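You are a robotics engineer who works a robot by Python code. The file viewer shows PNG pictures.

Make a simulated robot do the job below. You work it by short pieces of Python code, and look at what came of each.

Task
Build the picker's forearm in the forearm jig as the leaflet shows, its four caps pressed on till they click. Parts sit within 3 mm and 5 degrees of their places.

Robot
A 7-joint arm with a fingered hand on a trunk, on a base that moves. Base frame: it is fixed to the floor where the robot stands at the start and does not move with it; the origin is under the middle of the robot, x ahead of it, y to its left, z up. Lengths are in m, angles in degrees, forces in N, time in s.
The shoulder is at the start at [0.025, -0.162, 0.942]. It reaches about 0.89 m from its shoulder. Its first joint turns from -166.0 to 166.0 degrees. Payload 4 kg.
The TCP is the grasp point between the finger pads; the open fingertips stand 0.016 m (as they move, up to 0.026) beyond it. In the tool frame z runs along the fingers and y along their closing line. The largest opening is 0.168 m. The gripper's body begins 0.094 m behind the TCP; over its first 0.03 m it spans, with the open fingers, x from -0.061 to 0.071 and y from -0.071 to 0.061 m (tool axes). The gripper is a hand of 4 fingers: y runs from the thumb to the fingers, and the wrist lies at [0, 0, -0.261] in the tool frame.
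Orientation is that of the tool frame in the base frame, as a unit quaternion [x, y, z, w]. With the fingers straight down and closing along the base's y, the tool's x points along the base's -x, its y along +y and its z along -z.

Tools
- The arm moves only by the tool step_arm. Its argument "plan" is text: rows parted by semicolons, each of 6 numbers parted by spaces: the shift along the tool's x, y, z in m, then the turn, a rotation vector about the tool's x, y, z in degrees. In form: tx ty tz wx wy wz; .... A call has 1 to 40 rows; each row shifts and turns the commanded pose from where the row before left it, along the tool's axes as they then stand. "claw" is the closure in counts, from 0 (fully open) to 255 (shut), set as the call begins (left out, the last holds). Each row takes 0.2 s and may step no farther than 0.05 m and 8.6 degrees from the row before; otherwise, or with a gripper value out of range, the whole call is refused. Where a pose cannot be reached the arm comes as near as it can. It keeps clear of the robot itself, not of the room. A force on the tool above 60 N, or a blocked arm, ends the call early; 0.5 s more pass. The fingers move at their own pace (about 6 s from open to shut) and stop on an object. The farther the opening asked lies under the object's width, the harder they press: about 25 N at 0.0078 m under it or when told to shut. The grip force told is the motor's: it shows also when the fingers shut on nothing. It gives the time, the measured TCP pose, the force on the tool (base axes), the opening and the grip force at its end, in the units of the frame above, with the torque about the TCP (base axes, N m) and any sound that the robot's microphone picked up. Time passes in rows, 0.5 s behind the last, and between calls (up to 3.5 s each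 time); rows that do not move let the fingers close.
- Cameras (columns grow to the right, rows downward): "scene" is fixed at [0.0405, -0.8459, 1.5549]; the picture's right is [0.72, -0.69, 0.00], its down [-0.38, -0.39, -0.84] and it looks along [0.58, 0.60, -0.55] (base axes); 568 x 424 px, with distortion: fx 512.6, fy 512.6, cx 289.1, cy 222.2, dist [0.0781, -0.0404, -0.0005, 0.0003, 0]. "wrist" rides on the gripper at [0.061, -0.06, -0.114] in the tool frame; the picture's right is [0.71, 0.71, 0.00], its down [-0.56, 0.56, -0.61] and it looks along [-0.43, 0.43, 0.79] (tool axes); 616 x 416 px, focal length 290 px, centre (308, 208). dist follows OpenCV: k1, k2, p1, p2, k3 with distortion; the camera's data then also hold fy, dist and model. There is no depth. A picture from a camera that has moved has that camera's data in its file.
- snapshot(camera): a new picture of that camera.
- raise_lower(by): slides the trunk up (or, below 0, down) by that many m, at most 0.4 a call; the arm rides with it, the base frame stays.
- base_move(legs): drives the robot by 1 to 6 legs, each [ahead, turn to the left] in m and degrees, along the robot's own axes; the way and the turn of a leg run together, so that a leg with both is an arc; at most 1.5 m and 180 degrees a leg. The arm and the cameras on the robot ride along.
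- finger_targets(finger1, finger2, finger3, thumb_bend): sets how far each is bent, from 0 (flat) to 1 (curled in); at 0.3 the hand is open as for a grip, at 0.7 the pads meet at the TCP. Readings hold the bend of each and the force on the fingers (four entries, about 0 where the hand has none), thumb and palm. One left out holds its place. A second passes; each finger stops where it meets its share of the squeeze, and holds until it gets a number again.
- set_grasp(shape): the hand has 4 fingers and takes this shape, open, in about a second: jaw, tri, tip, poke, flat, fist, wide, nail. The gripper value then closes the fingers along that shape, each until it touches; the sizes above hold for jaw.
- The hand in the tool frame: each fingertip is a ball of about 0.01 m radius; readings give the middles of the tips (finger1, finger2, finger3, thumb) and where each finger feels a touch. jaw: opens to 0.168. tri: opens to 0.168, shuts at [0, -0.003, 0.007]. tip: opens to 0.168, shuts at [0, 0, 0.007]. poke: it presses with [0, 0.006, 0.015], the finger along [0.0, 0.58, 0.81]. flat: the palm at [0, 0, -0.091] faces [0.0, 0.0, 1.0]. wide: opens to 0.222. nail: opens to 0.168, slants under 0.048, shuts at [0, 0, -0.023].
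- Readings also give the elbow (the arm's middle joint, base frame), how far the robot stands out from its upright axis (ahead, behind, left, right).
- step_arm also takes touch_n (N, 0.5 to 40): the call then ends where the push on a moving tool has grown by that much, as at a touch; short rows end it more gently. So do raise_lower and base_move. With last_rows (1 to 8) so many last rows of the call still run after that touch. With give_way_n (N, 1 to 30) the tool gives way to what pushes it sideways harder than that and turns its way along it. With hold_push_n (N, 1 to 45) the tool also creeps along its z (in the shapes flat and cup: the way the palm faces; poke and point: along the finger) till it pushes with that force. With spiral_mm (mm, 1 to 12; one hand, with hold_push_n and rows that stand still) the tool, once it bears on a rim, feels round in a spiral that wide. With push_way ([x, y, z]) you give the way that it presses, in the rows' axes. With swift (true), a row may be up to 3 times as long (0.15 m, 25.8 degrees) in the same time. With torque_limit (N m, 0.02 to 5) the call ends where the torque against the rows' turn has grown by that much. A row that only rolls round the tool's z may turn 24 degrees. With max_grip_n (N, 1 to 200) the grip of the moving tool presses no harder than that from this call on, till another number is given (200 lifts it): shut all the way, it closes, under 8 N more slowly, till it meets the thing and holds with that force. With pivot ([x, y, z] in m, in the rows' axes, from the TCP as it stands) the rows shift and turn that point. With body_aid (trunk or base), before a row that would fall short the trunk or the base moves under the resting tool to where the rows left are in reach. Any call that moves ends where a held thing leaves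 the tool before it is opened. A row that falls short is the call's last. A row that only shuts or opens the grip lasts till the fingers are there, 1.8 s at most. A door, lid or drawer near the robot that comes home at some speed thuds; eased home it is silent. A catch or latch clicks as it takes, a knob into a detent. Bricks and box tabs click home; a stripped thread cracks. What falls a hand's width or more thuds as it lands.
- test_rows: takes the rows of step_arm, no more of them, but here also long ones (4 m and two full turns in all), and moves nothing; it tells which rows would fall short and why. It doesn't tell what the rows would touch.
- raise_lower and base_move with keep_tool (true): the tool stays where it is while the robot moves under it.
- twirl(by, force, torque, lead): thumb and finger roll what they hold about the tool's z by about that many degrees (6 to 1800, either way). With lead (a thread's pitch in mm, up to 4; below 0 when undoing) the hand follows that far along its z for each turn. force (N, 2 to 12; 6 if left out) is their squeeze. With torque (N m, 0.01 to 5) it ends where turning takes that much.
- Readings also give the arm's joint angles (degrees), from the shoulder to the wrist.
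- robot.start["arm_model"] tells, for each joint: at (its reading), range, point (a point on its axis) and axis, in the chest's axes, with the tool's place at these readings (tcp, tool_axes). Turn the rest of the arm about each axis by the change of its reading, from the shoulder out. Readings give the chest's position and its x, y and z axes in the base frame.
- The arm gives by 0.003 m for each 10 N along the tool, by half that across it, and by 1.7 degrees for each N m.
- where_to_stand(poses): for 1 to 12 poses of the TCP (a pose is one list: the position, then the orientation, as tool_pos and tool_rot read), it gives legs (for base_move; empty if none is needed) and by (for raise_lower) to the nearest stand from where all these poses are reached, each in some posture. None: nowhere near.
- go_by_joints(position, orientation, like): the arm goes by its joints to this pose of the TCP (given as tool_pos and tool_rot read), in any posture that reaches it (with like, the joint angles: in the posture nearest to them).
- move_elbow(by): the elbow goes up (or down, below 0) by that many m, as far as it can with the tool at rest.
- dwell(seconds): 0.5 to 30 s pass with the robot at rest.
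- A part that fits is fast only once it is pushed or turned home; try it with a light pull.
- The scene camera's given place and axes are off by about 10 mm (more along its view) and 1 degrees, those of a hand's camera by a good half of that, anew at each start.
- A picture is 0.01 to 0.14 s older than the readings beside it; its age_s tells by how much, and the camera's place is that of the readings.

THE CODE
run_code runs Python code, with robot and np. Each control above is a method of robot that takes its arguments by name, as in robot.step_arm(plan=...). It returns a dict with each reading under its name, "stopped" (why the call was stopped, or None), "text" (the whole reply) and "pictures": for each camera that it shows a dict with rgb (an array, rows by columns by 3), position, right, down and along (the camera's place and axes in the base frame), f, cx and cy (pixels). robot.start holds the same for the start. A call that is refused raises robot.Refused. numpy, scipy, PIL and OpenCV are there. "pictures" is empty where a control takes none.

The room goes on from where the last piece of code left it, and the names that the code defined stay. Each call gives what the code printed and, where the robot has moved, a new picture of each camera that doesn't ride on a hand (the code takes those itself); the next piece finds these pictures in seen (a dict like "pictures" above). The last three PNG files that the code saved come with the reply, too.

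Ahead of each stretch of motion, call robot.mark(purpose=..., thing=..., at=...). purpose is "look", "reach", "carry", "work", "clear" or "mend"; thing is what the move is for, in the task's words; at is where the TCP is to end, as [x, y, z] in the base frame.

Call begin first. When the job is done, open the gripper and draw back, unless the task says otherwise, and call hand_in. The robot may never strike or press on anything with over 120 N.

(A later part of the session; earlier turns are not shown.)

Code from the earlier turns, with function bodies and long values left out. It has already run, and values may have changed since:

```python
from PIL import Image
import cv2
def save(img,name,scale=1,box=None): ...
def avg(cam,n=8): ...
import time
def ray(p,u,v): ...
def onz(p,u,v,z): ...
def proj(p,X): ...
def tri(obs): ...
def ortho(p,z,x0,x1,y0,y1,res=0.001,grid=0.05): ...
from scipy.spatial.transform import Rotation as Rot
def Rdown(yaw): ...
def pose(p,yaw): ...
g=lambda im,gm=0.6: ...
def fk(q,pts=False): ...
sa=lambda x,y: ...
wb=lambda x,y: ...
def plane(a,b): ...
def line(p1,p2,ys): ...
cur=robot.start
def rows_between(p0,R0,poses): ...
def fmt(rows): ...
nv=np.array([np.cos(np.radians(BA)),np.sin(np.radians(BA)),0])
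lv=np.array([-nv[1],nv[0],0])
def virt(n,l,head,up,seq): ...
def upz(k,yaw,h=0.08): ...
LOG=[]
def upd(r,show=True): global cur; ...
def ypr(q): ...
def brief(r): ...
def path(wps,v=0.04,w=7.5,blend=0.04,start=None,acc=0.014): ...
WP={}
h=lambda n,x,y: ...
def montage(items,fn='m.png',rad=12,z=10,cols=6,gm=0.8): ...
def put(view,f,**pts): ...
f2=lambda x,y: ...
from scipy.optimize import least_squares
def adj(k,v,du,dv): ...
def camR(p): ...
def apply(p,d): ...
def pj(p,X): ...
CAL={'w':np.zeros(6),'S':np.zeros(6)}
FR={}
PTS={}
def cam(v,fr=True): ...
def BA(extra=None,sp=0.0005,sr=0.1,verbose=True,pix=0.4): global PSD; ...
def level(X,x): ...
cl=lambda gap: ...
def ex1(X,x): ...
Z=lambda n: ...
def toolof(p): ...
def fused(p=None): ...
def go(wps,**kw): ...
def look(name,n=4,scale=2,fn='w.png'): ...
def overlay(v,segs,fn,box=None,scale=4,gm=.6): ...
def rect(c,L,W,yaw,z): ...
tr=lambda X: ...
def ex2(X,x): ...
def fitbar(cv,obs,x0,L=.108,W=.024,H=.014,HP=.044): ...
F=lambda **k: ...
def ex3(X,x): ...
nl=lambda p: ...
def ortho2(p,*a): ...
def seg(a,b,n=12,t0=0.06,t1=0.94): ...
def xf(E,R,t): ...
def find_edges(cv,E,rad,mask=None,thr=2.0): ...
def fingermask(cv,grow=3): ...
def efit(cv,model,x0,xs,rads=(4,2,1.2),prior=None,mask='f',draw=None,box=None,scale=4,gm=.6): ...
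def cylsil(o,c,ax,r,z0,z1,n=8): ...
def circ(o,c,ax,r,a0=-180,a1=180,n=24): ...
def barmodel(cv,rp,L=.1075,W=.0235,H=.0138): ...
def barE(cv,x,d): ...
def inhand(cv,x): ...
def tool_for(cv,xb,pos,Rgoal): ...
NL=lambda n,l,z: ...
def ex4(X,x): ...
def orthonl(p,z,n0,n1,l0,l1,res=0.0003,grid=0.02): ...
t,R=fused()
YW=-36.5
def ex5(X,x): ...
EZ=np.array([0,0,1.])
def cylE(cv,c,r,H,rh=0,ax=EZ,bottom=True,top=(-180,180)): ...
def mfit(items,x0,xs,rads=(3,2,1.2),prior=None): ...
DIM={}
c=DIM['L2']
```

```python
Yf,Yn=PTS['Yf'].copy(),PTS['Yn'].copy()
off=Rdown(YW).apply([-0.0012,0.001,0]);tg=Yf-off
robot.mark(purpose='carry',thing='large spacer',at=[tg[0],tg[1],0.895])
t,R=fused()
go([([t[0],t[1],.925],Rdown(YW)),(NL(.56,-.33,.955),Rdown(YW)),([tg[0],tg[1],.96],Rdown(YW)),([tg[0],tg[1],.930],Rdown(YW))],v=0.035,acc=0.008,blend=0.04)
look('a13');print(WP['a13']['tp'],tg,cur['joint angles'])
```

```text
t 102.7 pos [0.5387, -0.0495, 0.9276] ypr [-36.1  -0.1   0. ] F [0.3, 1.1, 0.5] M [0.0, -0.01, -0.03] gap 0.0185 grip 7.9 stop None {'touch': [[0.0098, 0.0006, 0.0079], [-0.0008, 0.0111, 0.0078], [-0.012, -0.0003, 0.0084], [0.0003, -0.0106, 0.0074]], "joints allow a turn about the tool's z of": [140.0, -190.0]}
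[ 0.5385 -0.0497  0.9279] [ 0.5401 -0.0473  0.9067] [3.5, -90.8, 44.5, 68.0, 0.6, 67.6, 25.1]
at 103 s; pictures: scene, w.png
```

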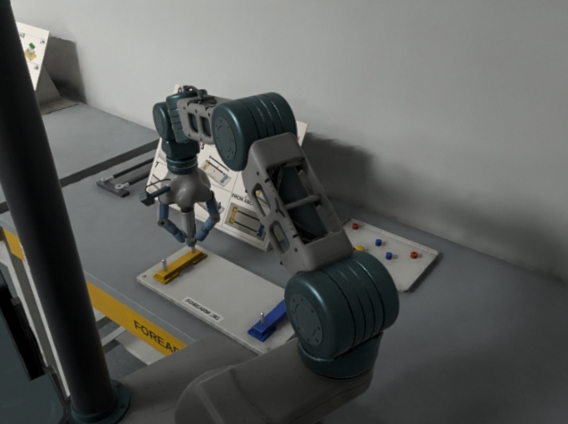

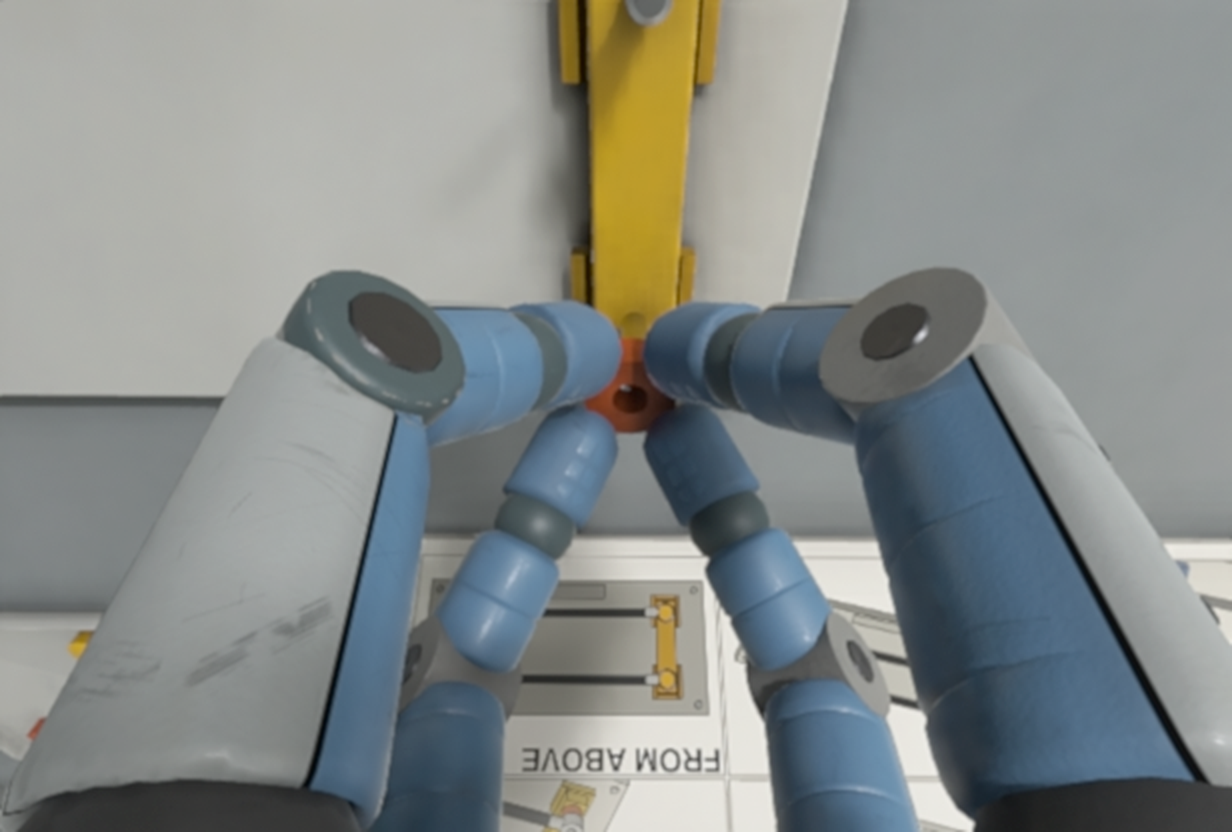

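```python
JP=dict(n=0.4890,l=-0.2573,yaw=8.4,z=0.8612,PL=.36,PW=.16,sp=.13,uo=.0185,ui=.013,ul=.0615,ue=.021,uh=.007,
 Bn=-.0003,Bl=0.,By=0.,Yn=-.0003,Yl=0.,Yy=0.,BL=.109,BW=.0238,BH=.0145,YH=.0150,BP=.0445,YP=.0452,rB=.003,rY=.004,ps=.04)
def jigT(P):
    return Rot.from_euler('z',P['yaw'],degrees=True).as_matrix(),NL(P['n'],P['l'],P['z'])
def Rz(a):
    a=np.radians(a);c,s=np.cos(a),np.sin(a);return np.array([[c,-s,0],[s,c,0],[0,0,1]])
def barT(P,k):
    R=Rz(P['yaw']);t=NL(P['n'],P['l'],P['z']);return Rz(P['yaw']+P[k+'y']),t+R@[P[k+'n'],P[k+'l']+(P['sp'] if k=='Y' else -P['sp']),0]
def pin(name,P=None):
    P=P or JP;R,t=barT(P,name[0]);return t+R@[P['ps']*(1 if name[1]=='f' else -1),0,P[name[0]+'P']]
def boxes(P,bars):
    R=Rz(P['yaw']);t=NL(P['n'],P['l'],P['z']);B=[(R,t,np.array([-P['PW']/2,-P['PL']/2,-.0115]),np.array([P['PW']/2,P['PL']/2,0]),'p')]
    for s in(-1,1):
        for a in(-1,1):
            for b in(-1,1):
                p=np.array([[a*P['ue'],s*P['sp']+b*P['ui'],0],[a*P['ul'],s*P['sp']+b*P['uo'],P['uh']]]);B.append((R,t,p.min(0),p.max(0),'u'))
            p=np.array([[a*(P['ul']-P['uo']+P['ui']),s*P['sp']-P['ui'],0],[a*P['ul'],s*P['sp']+P['ui'],P['uh']]]);B.append((R,t,p.min(0),p.max(0),'e'))
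    for k in bars:
        Rb,tb=barT(P,k);B.append((Rb,tb,np.array([-P['BL']/2,-P['BW']/2,0]),np.array([P['BL']/2,P['BW']/2,P[k+'H']]),'b'))
    return B
def hit(B,o,X,grow=0,t0=0,t1=1):
    h=np.zeros(len(X),bool)
    for R,t,lo,hi,_ in B:
        oo=R.T@(o-t);d=(X-o)@R+1e-12;a=(lo-grow-oo)/d;b=(hi+grow-oo)/d
        h|=np.maximum(np.minimum(a,b).max(1),t0)<np.minimum(np.maximum(a,b).min(1),t1)
    return h
def jig_samples(cv,bars,pins,block):
    """silhouette samples (box index, unit coords, axis) that stand against the plate or the bench"""
    B=boxes(JP,bars);o=cv['position'];S=[]
    for bi,(R,t,lo,hi,kind) in enumerate(B):
        oo=R.T@(o-t)
        for ax in(0,1):
            oth=1-ax
            for s in(0,1):
                vis=oo[oth]>hi[oth] if s else oo[oth]<lo[oth]
                if kind=='p' and vis: continue
                n=max(2,int((hi[ax]-lo[ax])/(.008 if kind=='p' else .003)));U=np.zeros((n,3));U[:,ax]=(np.arange(n)+1)/(n+1);U[:,oth]=s;U[:,2]=0 if vis else 1
                X=(lo+U*(hi-lo))@R.T+t
                ok=~hit([b for j,b in enumerate(B) if j not in(0,bi)],o,X,.0008,0,2)
                for c,r in block:
                    d=X-o;d/=np.linalg.norm(d,axis=1)[:,None];ok&=np.linalg.norm(np.cross(d,c-o),axis=1)>r
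                S+=[(bi,*u,ax) for u in U[ok]]
    return np.array(S)
def jig_model(P,o,S,bars,pins):
    B=boxes(P,bars);bi=S[:,0].astype(int);R=np.array([b[0] for b in B])[bi];t=np.array([b[1] for b in B])[bi];lo=np.array([b[2] for b in B])[bi];hi=np.array([b[3] for b in B])[bi]
    E=[np.hstack([np.einsum('nij,nj->ni',R,lo+S[:,1:4]*(hi-lo))+t,R[np.arange(len(S)),:,S[:,4].astype(int)]])]
    for k,free in pins.items():
        c=pin(k,P);r=P['r'+k[0]];E+=[cylsil(o,c,EZ,r,-free,-.002,8),circ(o,c,EZ,r-.001,n=16)]
        if free>.025:E.append(circ(o,c-EZ*(P[k[0]+'P']-P[k[0]+'H']),EZ,r,100,260,8))
    return np.vstack(E)
def handmask(cv,extra=()):
    m=fingermask(cv,3).astype(np.uint8);tp=cv['tips'];Rt=Rot.from_quat(cv['tq']);c0=cv
    for i,(ax,sg) in enumerate([(0,1),(1,1),(0,-1),(1,-1)]):
        r=abs(tp[i][ax]);kr=np.interp(r,[.01,.018,.033,.057,.093,.124],[.048,.053,.064,.075,.076,.085]);kz=np.interp(r,[.01,.033,.057,.124],[-.036,-.041,-.049,-.056])
        for (r0,z0,r1,z1) in[(.045,-.098,kr,kz),(kr,kz,r,tp[i][2])]:
            for u in np.linspace(0,1,14):
                X=np.zeros(3);X[ax]=sg*(r0+(r1-r0)*u);X[2]=z0+(z1-z0)*u;W=Rt.apply(X)+cv['tp'];rad=.0185 if z0<-.09 else .0185-.006*u
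                S=W+rad*SPH;z=(S-c0['position'])@c0['along']
                if z.min()>.003: cv2.fillConvexPoly(m,cv2.convexHull(np.clip(pj(c0,S),-3000,3000).astype(np.int32)),1)
    for poly in extra: cv2.fillPoly(m,[np.array(poly,np.int32)],1)
    return m>0
SPH=np.random.RandomState(0).randn(120,3);SPH/=np.linalg.norm(SPH,axis=1)[:,None]
JV={}
CEN=[[290,166],[342,166],[342,222],[290,222]]
def jview(v,bars,pins,extra=(),block=()):
    cv=cam(v);bl=list(block)+[(pin(b+e)-EZ*h,.006) for b in bars for e in'nf' for h in np.arange(0,.03,.004)]
    JV[v]=dict(bars=bars,pins=pins,S=jig_samples(cv,bars,pins,bl),mask=handmask(cv,extra))
def jfit(views,free,cal=False,rads=(3,2,1.2),pix=0.6):
    P0=dict(JP);c0=CAL['w'].copy();nf=len(free)
    x=np.r_[[JP[k] for k in free],np.concatenate([FR.get(v,np.zeros(6)) for v in views]),c0 if cal else []]
    sc=np.array([1 if k in('yaw','By','Yy') else .002 for k in free])
    def un(x):
        P=dict(P0);P.update(zip(free,x[:nf]));c=x[-6:] if cal else c0
        return P,[apply(WP[v],c+x[nf+6*i:nf+6*i+6]) for i,v in enumerate(views)]
    for rad in rads:
        P,cvs=un(x);fe=[find_edges(cv,jig_model(P,cv['position'],JV[v]['S'],JV[v]['bars'],JV[v]['pins']),rad,JV[v]['mask'],3) for v,cv in zip(views,cvs)]
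        def res(x,parts=False):
            P,cvs=un(x);r=[(((pj(cv,jig_model(P,cv['position'],JV[v]['S'],JV[v]['bars'],JV[v]['pins'])[:,:3])-q)*n).sum(1))[ok]/pix for v,cv,(q,n,ok) in zip(views,cvs,fe)]
            if parts:return r
            Fm=x[nf:nf+6*len(views)].reshape(-1,6);pr=np.r_[(Fm[:,:3]/.0004).ravel(),(Fm[:,3:]/np.radians(.07)).ravel(),(x[:nf]-[P0[k] for k in free])/sc]
            if cal:pr=np.r_[pr,(x[-6:-3]-c0[:3])/.0006,(x[-3:]-c0[3:])/.0012]
            return np.r_[np.concatenate(r),np.repeat(pr/3,9)]
        x=least_squares(res,x,x_scale=np.r_[sc/2,np.full(len(x)-nf,.001)],loss='cauchy',f_scale=max(.35,rad/3)/pix,max_nfev=15).x
    P,cvs=un(x);JP.update(P)
    if cal:CAL['w']=x[-6:]
    for i,(v,r) in enumerate(zip(views,res(x,True))):
        FR[v]=x[nf+6*i:nf+6*i+6];JV[v]['ok']=fe[i][2];JV[v]['r']=r*pix
        print(v,len(r),int((abs(r*pix)<.7).sum()),np.round(np.r_[FR[v][:3]*1e3,np.degrees(FR[v][3:])],2))
def jdraw(v,fn,scale=2,box=(0,0,616,416),more=None):
    cv=cam(v);J=JV[v];uv=pj(cv,jig_model(JP,cv['position'],J['S'],J['bars'],J['pins'])[:,:3])[J['ok']]
    im=np.array(Image.fromarray(g(cv['rgb'],.7)).crop(box).resize(((box[2]-box[0])*scale,(box[3]-box[1])*scale),Image.BICUBIC))
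    L=[(p_,(0,255,0) if abs(r)<.7 else(255,0,0)) for p_,r in zip(uv,J['r'])]
    if more is not None:L+=[(p_,(0,255,255)) for p_ in pj(cv,more[:,:3])]
    for p_,col in L: cv2.circle(im,tuple(np.round(((p_+.5-box[:2])*scale-.5)*16).astype(int)),18,col,-1,cv2.LINE_AA,4)
    save(im,fn)
PB={'Bn':.029,'Bf':.029};PY={'Yn':.029,'Yf':.029}
for v in('w1','w2','w3'):jview(v,'',{})
for v in('w13','w14','w15','a0'):jview(v,'B',PB)
for v in('a9','a10'):jview(v,'BY',PY)
jview('a13','BY',PY,[CEN])
t0=time.time();jfit(list(JV),list(JP),cal=True);print(time.time()-t0)
print({k:round(float(v),4) for k,v in JP.items()});print(CAL['w'][:3]*1e3,np.degrees(CAL['w'][3:]))
jdraw('a13','a.png');jdraw('a10','b.png');jdraw('w15','c.png')
```

```text
w1 347 316 [-0.05  0.06  0.03 -0.01 -0.02  0.01]
w2 151 147 [ 0.07 -0.28  0.06  0.07 -0.    0.03]
w3 82 68 [ 0.04  0.12 -0.2  -0.    0.01  0.02]
w13 189 173 [-0.48 -0.   -0.04 -0.09 -0.04 -0.  ]
w14 205 181 [-0.07 -0.16 -0.18 -0.02 -0.03 -0.02]
w15 203 191 [ 0.26 -0.01 -0.08  0.04  0.04  0.03]
a0 209 200 [ 0.01 -0.21  0.17  0.02  0.   -0.02]
a9 171 158 [ 0.21  0.37  0.33 -0.08  0.02  0.02]
a10 210 177 [-0.15  0.03 -0.21  0.    0.02 -0.04]
a13 78 70 [-0.01  0.01  0.15 -0.02  0.01 -0.06]
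24.896499633789062
{'n': 0.4889, 'l': -0.2574, 'yaw': 8.3614, 'z': 0.8618, 'PL': 0.359, 'PW': 0.1585, 'sp': 0.13, 'uo': 0.0182, 'ui': 0.013, 'ul': 0.061, 'ue': 0.0225, 'uh': 0.0068, 'Bn': 0.0004, 'Bl': -0.0003, 'By': -0.2499, 'Yn': -0.0003, 'Yl': 0.0005, 'Yy': 0.0026, 'BL': 0.1099, 'BW': 0.023, 'BH': 0.0158, 'YH': 0.016, 'BP': 0.0459, 'YP': 0.0461, 'rB': 0.0028, 'rY': 0.0038, 'ps': 0.0399}
[-3.2856 -2.5717 11.3844] [-0.1713 -0.1052  0.209 ]
at 103 s; pictures: a.png, b.png, c.png
```

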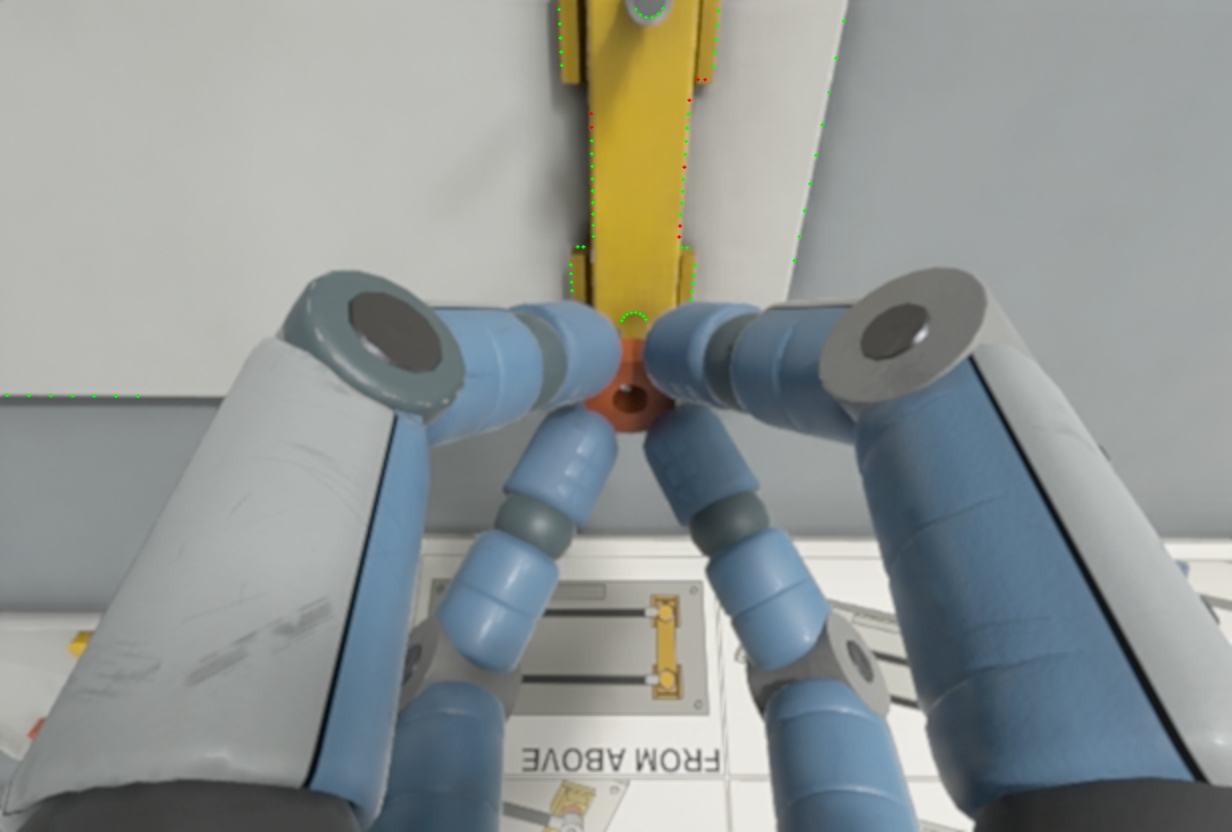

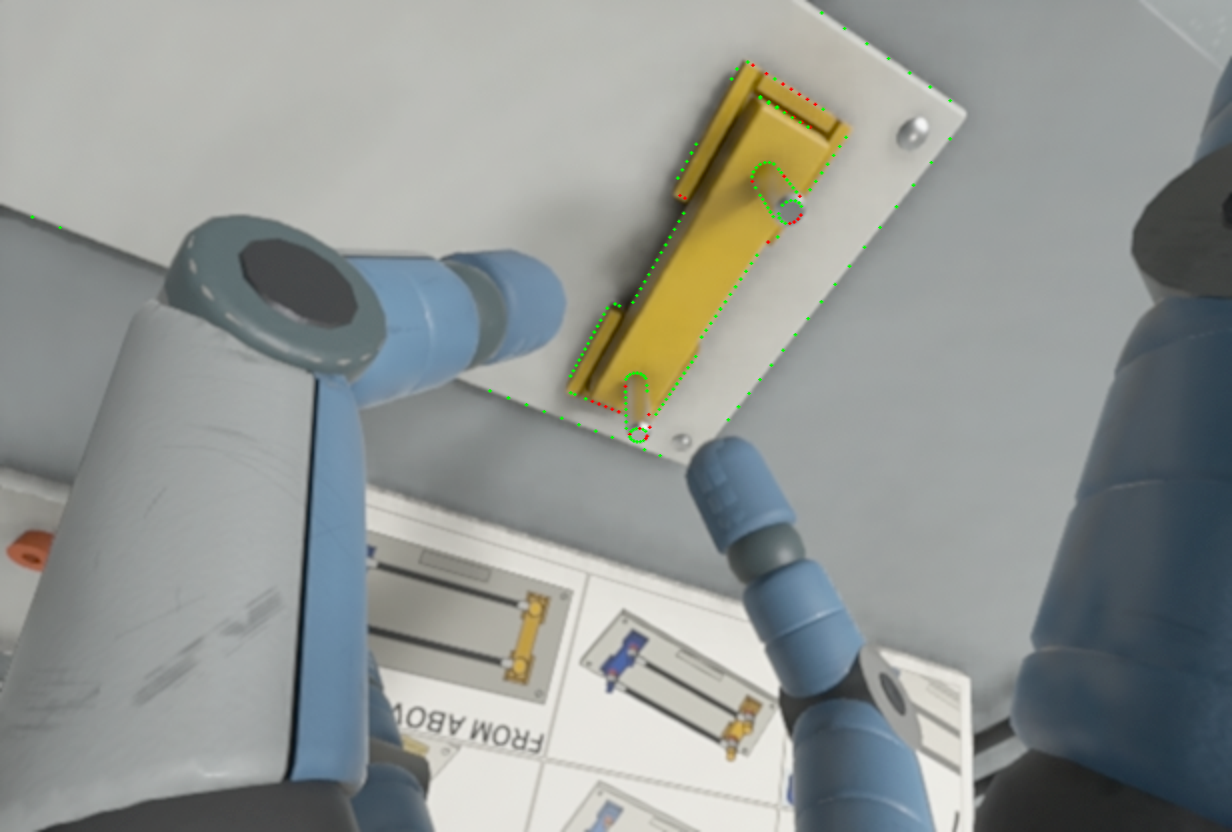

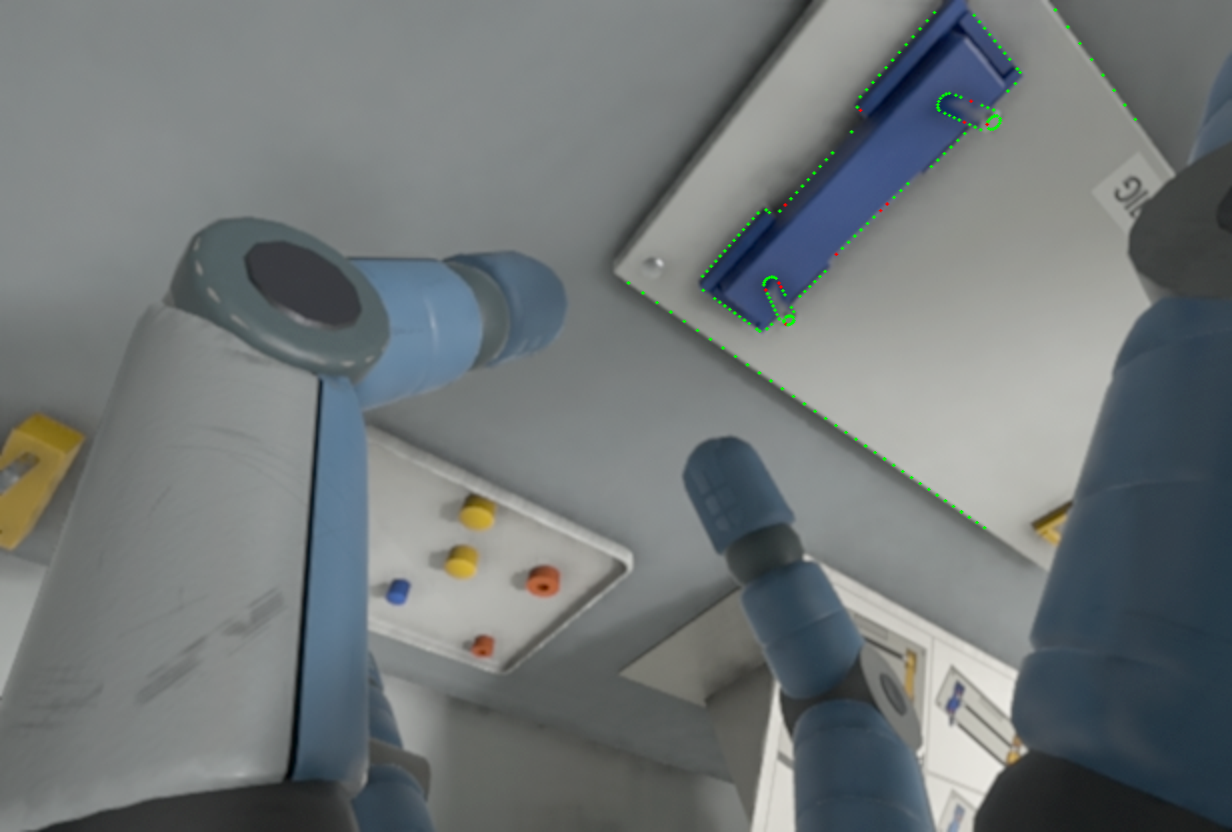

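```python
def toolpose(v):
    p=apply(WP[v],FR.get(v,np.zeros(6)));return toolof(p)
def held(v,r,H,rh,zt,xy=(0,0),draw='h.png',sz=.0003):
    cv=cam(v);t,R=toolpose(v);ax=R.apply([0,0,-1.]);o=cv['position']
    def m(x):
        c=t+R.apply(x[:3]);E=[circ(o,c,ax,r,-20,20,8),circ(o,c,ax,r,165,195,6),circ(o,c-ax*H,ax,r,170,190,4),circ(o,c,ax,r,-95,-30,10),circ(o,c,ax,r,30,95,10)]
        if rh:E.append(circ(o,c,ax,x[3],n=30))
        return np.vstack(E)
    x,i=efit(cv,m,[*xy,zt,rh],[.001]*4,rads=(4,2.5,1.5,1.2),mask=None,prior=lambda x:np.r_[np.repeat((x[2]-zt)/sz/5,16),(x[3]-rh)*1e3],draw=draw)
    top=t+R.apply(x[:3]);print('in hand',x*1e3,i['inl'],i['n'],i['rms']);return top-ax*H
def touchc():
    T=cur.get('touch');T=np.array([t if t is not None else [np.nan]*3 for t in T]);return np.array([(T[0,0]+T[2,0])/2,(T[1,1]+T[3,1])/2,np.nanmean(T[:,2])])*1e3
b=held('a12',.0109,.0098,.004,.0085,(-.001,.001));print(b)
b=held('a13',.0109,.0098,.004,.0085,(-.001,.001));print(b,touchc());e=pin('Yf')-b;print(nl(e)*1e3)
```

```text
in hand [-0.4469  0.7368  8.4958  4.1649] 56 60 0.2
[ 0.8387 -0.3831  0.8539]
in hand [-0.3919  0.4847  8.5559  4.1793] 53 60 0.32
[ 0.5393 -0.0496  0.9094] [-1.1    0.25   7.875]
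[ 2.8485  1.8328 -1.556 ]
at 103 s; pictures: h.png
```

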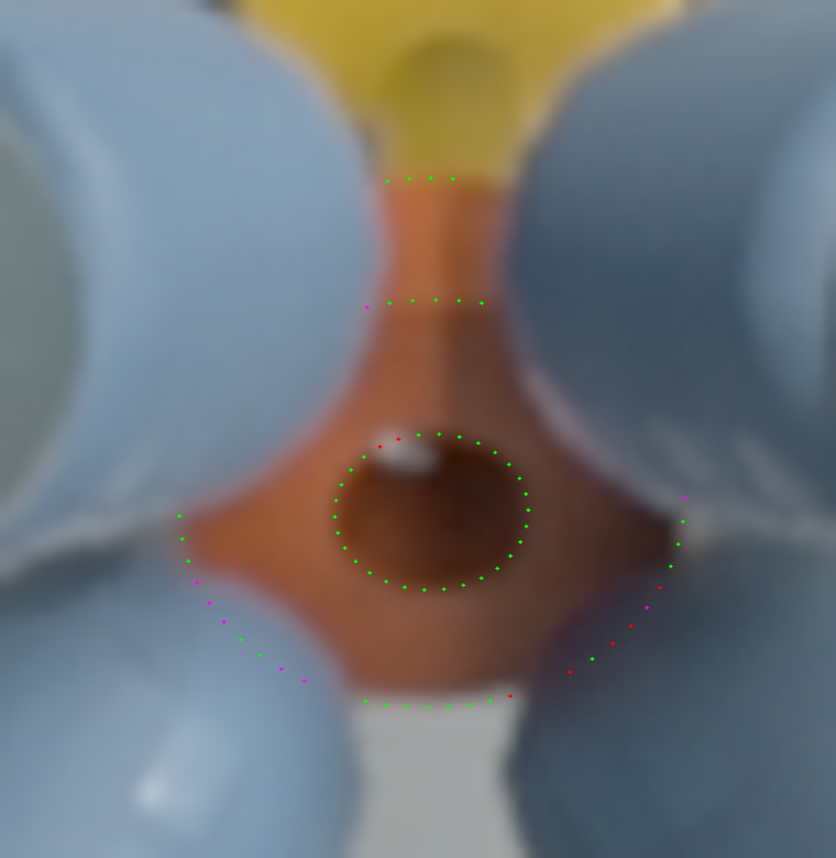

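```python
def shift(d,v=0.002,R=None,**kw):
    t,R0=fused();return go([(t+np.array(d),R or R0)],v=v,test=False,**kw)
NV=[13]
def meas(pn,pins,r,H,rh,zt,bars='BY',block=(),xy=(0,0)):
    NV[0]+=1;v='a%d'%NV[0];look(v,fn=None);jview(v,bars,pins,[CEN],block);jfit([v],[]);b=held(v,r,H,rh,zt,xy);e=pin(pn)-b
    print(v,'tool',WP[v]['tp'],'offset n,l,z mm',nl(e)*1e3);jdraw(v,'w.png');return e
shift([e[0],e[1],0])
e=meas('Yf',PY,.0109,.0098,.004,.0085)
```

```text
t 103.6 pos [0.5418, -0.0465, 0.928] ypr [-36.1  -0.2   0.2] F [-0.5, -0.3, 0.1] M [0.01, -0.01, 0.0] gap 0.0187 grip 8.4 stop None {'touch': [[0.0091, 0.0014, 0.0074], [-0.0018, 0.0103, 0.0078], [-0.0116, 0.0, 0.0088], [0.0, -0.0106, 0.0084]], "joints allow a turn about the tool's z of": [140.0, -190.0]}
a14 83 61 [ 0.3  -0.04  0.11 -0.    0.02 -0.01]
in hand [-0.3602  0.4171  8.5699  4.2376] 54 59 0.33
a14 tool [ 0.5413 -0.0463  0.9281] offset n,l,z mm [-0.2075 -1.5072 -1.77  ]
at 104 s; pictures: scene, h.png, w.png
```

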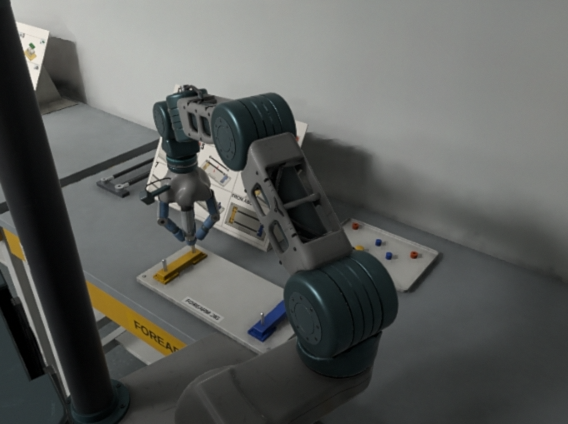

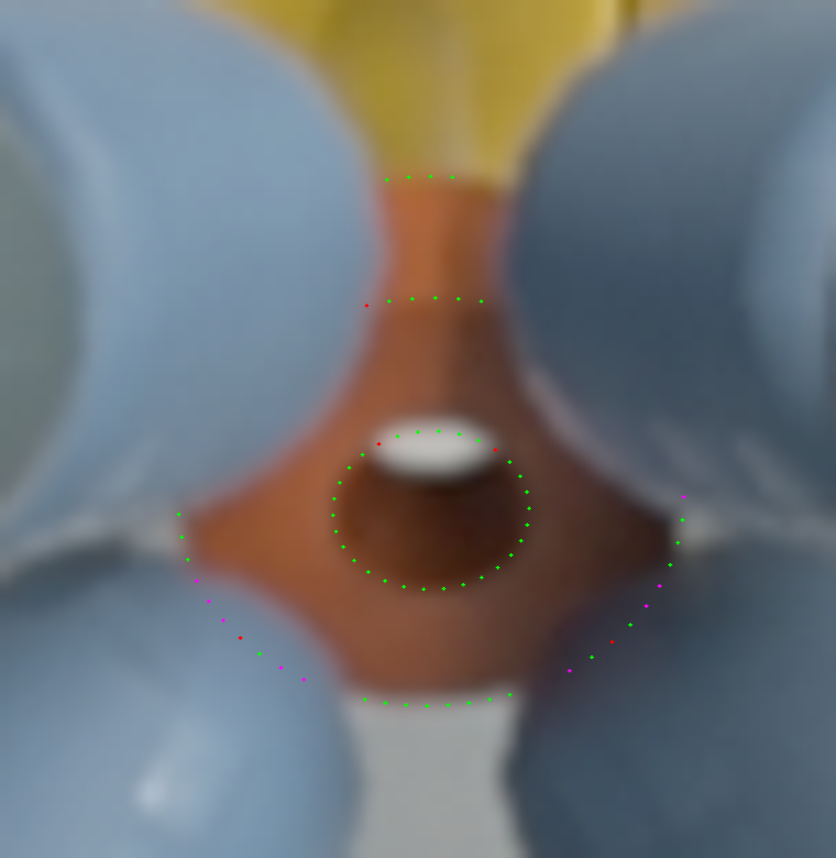

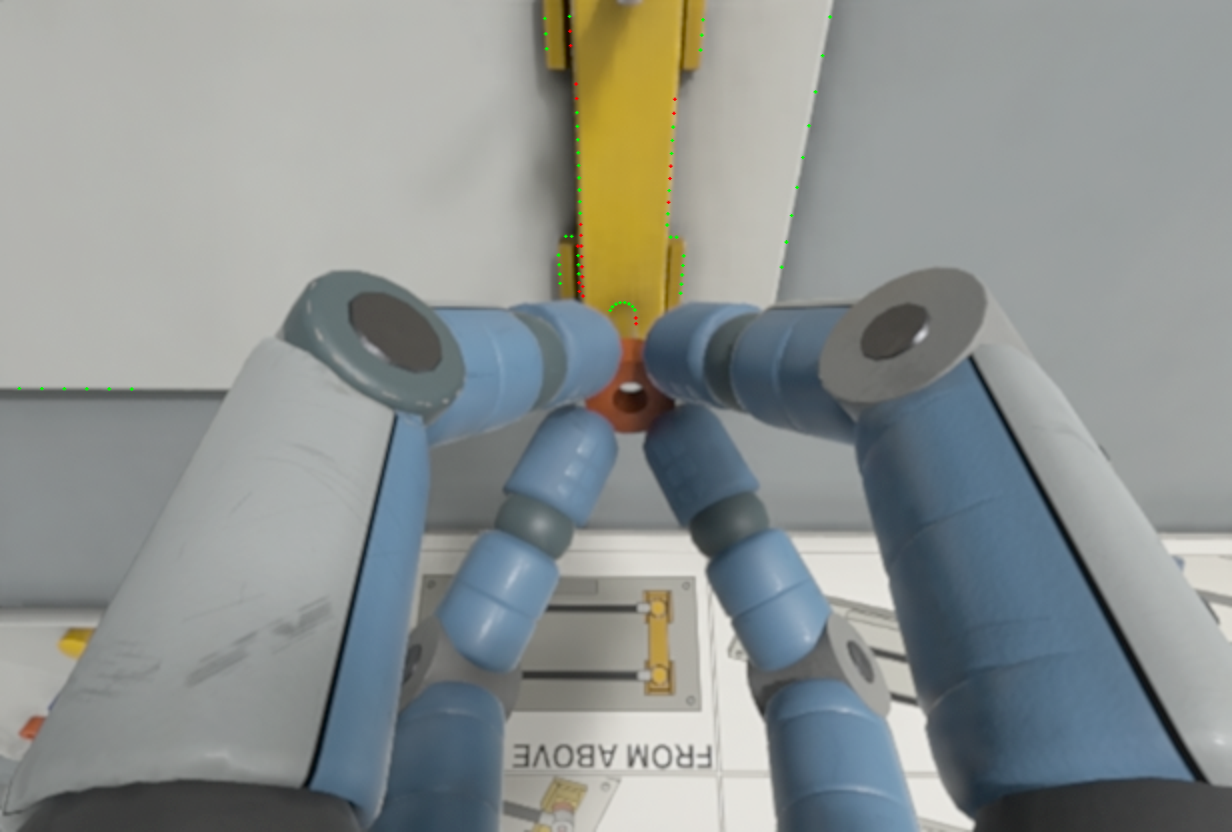

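```python
shift([e[0],e[1],-0.0008])
e=meas('Yf',PY,.0109,.0098,.004,.0085);print(cur['joint angles'],[l['joint angles'] for l in LOG[-3:]])
```

```text
t 104.3 pos [0.5408, -0.0485, 0.9266] ypr [-36.1  -0.2   0.2] F [-0.4, -0.3, -0.1] M [-0.01, 0.01, -0.01] gap 0.0185 grip 7.5 stop None {'touch': [[0.0099, 0.0015, 0.0082], [-0.0006, 0.0108, 0.0082], [-0.0126, -0.0007, 0.0073], [-0.0003, -0.0112, 0.0084]], "joints allow a turn about the tool's z of": [140.0, -190.0]}
a15 79 61 [ 0.1   0.27  0.33 -0.05  0.   -0.08]
in hand [-0.2973  0.3865  8.5933  4.2594] 52 59 0.32
a15 tool [ 0.5409 -0.0484  0.9271] offset n,l,z mm [ 0.0041  0.7257 -0.7658]
[3.2, -90.2, 44.7, 67.7, 0.6, 67.6, 24.9] [[3.5, -90.8, 44.5, 68.0, 0.6, 67.6, 25.1], [2.8, -89.8, 44.9, 67.3, 0.5, 67.9, 24.9], [3.2, -90.2, 44.7, 67.7, 0.6, 67.6, 24.9]]
at 104 s; pictures: scene, h.png, w.png
```

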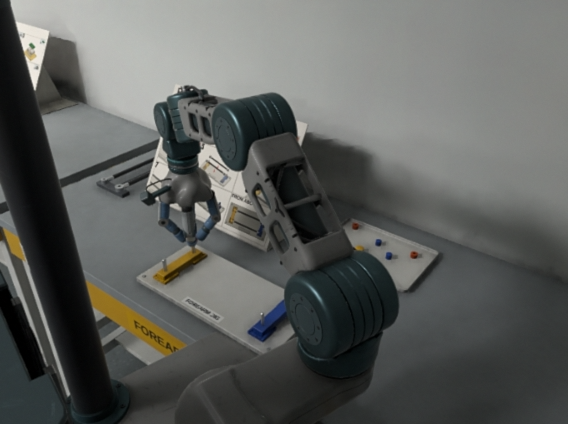

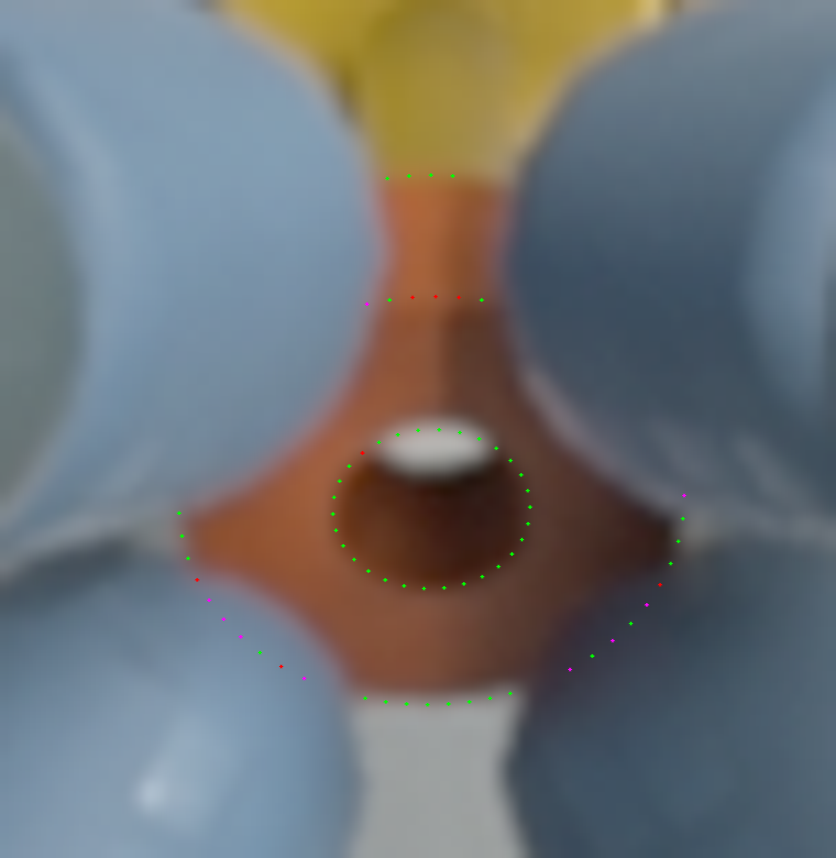

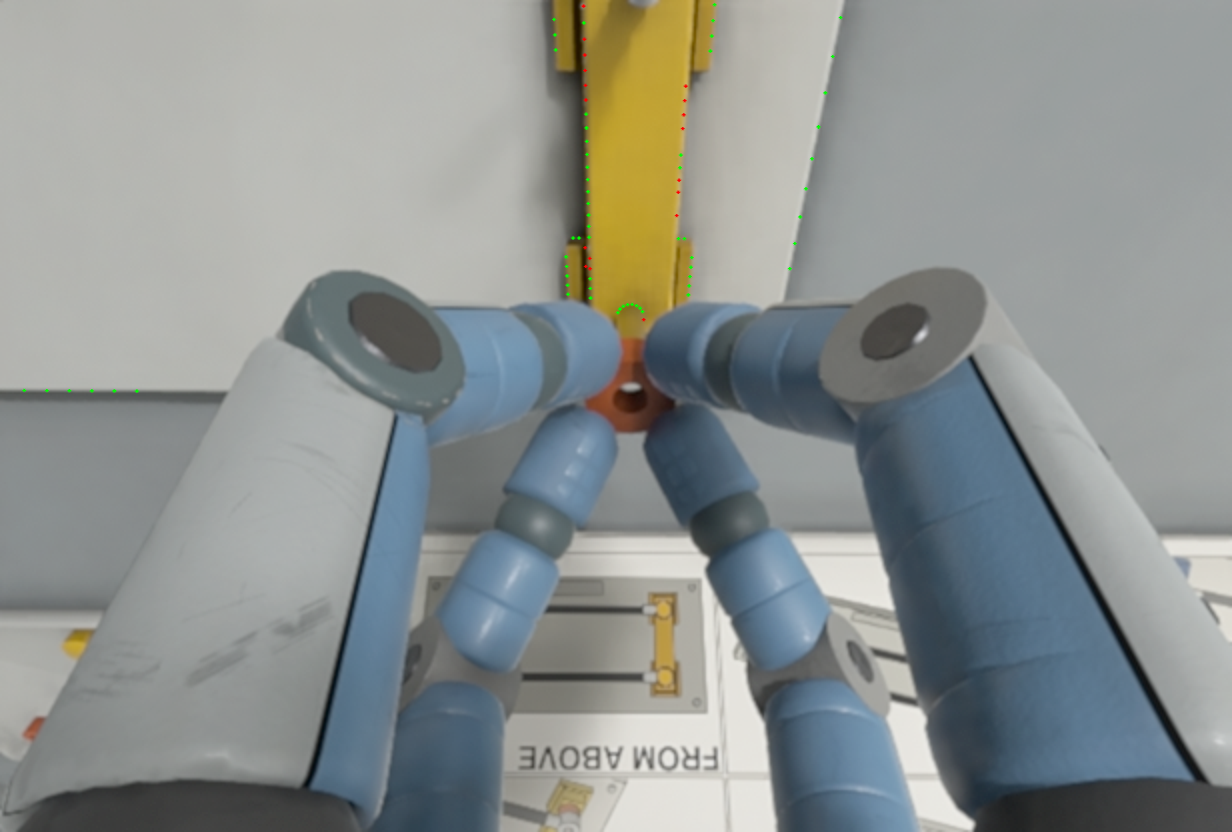

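```python
def held(v,r,H,rh,zt,xy=(0,0),draw='h.png',sz=.0003):
    cv=cam(v);t,R=toolpose(v);ax=R.apply([0,0,-1.]);o=cv['position']
    def m(x):
        c=t+R.apply(x[:3]);E=[circ(o,c,ax,r,-20,20,8),circ(o,c,ax,r,170,190,4),circ(o,c-ax*H,ax,r,172,188,4),circ(o,c,ax,r,-95,-80,3),circ(o,c,ax,r,80,95,3)]
        if rh:E.append(circ(o,c,ax,x[3],-130,130,24))
        return np.vstack(E)
    x,i=efit(cv,m,[*xy,zt,rh],[.001]*4,rads=(4,2.5,1.5,1.2),mask=None,prior=lambda x:np.r_[np.repeat((x[2]-zt)/sz/5,16),(x[3]-rh)*5e3],draw=draw)
    top=t+R.apply(x[:3]);print('in hand',x*1e3,i['inl'],i['n'],i['rms']);return top-ax*H
t,R=fused();tg=t+0.0003*lv-0.0002*nv
go([(tg-[0,0,.0005],R),(tg-[0,0,.007],R)],v=0.0008,blend=0.0002,touch_n=4,test=False)
e=meas('Yf',PY,.0109,.0098,.004,.0085)
```

```text
t 106.6 pos [0.5411, -0.0481, 0.9194] ypr [-36.1  -0.2   0.2] F [-0.2, 1.1, -0.2] M [-0.01, 0.01, 0.01] gap 0.0183 grip 8.0 stop None {'touch': [[0.0108, 0.0011, 0.0075], [-0.0003, 0.0107, 0.0073], [-0.0111, 0.0, 0.0089], [-0.0004, -0.0116, 0.0087]], "joints allow a turn about the tool's z of": [140.0, -190.0]}
a16 59 52 [ 0.21  0.27  0.11 -0.04  0.02 -0.04]
in hand [0.0261 0.3196 8.58   4.2764] 46 46 0.3
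a16 tool [ 0.541  -0.0485  0.9193] offset n,l,z mm [0.3619 0.5168 6.7948]
at 107 s; pictures: scene, h.png, w.png
```

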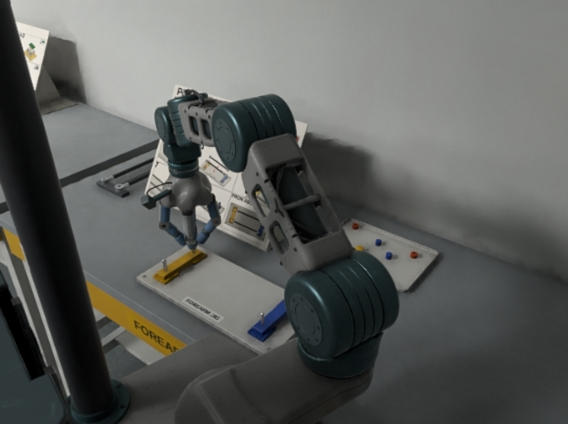

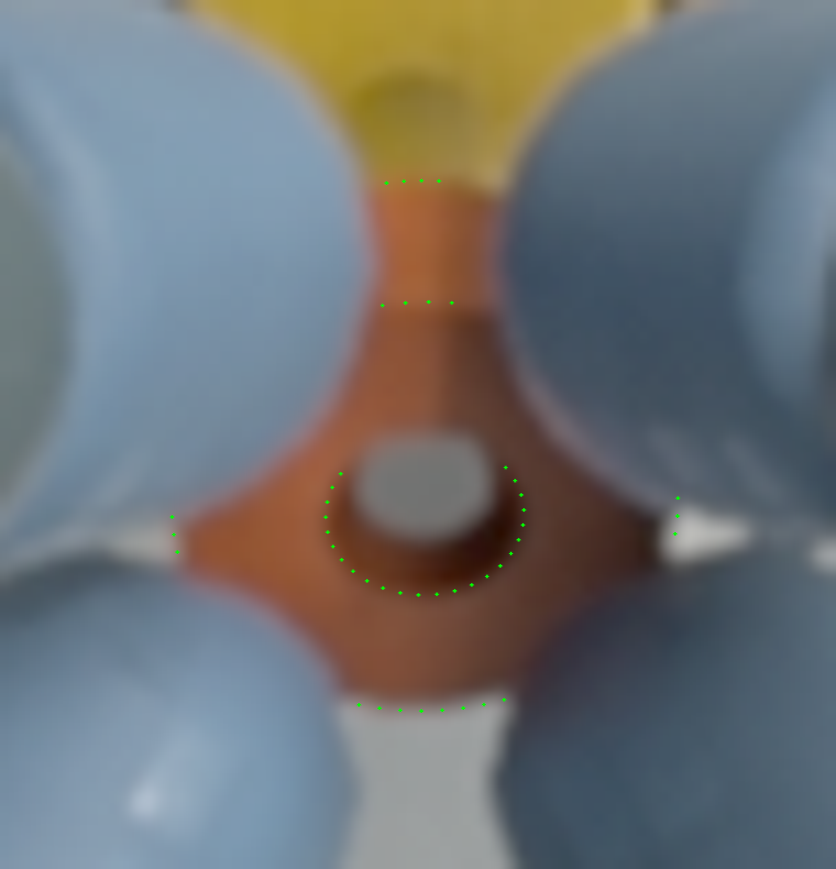

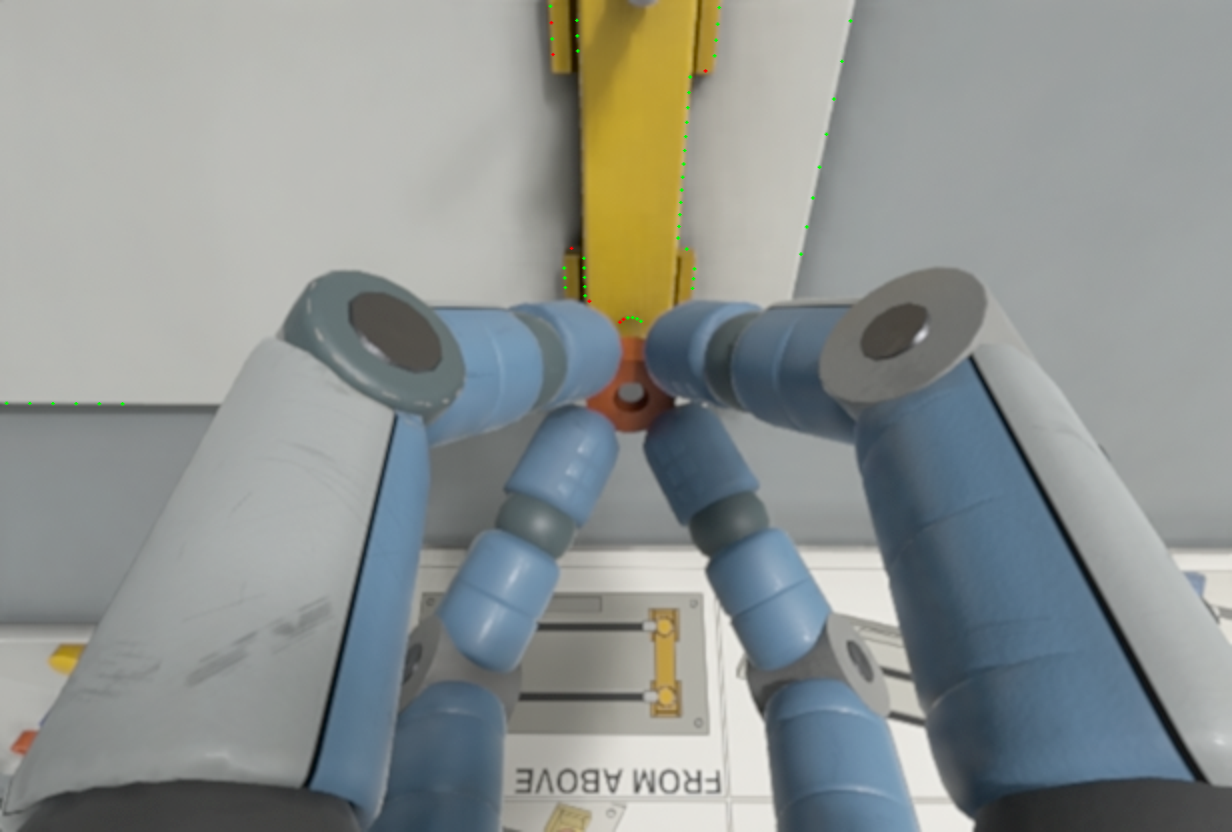

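```python
shift([0.0001,0.0003,-0.0228],v=0.003,touch_n=6,give_way_n=2)
t,R=fused();print(t)
look('a17',fn='a.png');NV[0]=18
if t[2]<0.902:
    robot.mark(purpose='clear',thing='large spacer',at=[t[0],t[1],0.95])
    upd(robot.step_arm(plan=Z(1),claw=cl(0.033)))
    go([([t[0],t[1],0.945],R)],v=0.025,acc=0.01)
    look('a18')
```

```text
t 108.5 pos [0.5414, -0.0504, 0.896] ypr [-36.1  -0.1   0. ] F [0.1, -0.1, -0.1] M [0.01, -0.02, -0.01] gap 0.019 grip 8.0 stop None {'touch': [[0.0102, 0.0005, 0.0083], [-0.0013, 0.0111, 0.0083], [-0.0125, 0.0002, 0.0086], [0.0003, -0.0107, 0.0078]], "joints allow a turn about the tool's z of": [140.0, -190.0]}
[ 0.5414 -0.0494  0.8958]
t 109.5 pos [0.5415, -0.0504, 0.8961] ypr [-36.1  -0.2   0.2] F [-0.5, -0.1, -0.2] M [0.0, 0.02, 0.01] gap 0.0336 grip 0.1 stop None {'mean force': [-0.16, -0.01, 0.29], "joints allow a turn about the tool's z of": [140.0, -190.0]}
t 110.7 pos [0.5427, -0.0486, 0.9436] ypr [-36.1  -0.2   0.2] F [0.8, -0.9, -0.1] M [0.01, -0.02, 0.0] gap 0.034 grip 0.1 stop None {"joints allow a turn about the tool's z of": [140.0, -190.0]}
at 111 s; pictures: scene, a.png, w.png
```

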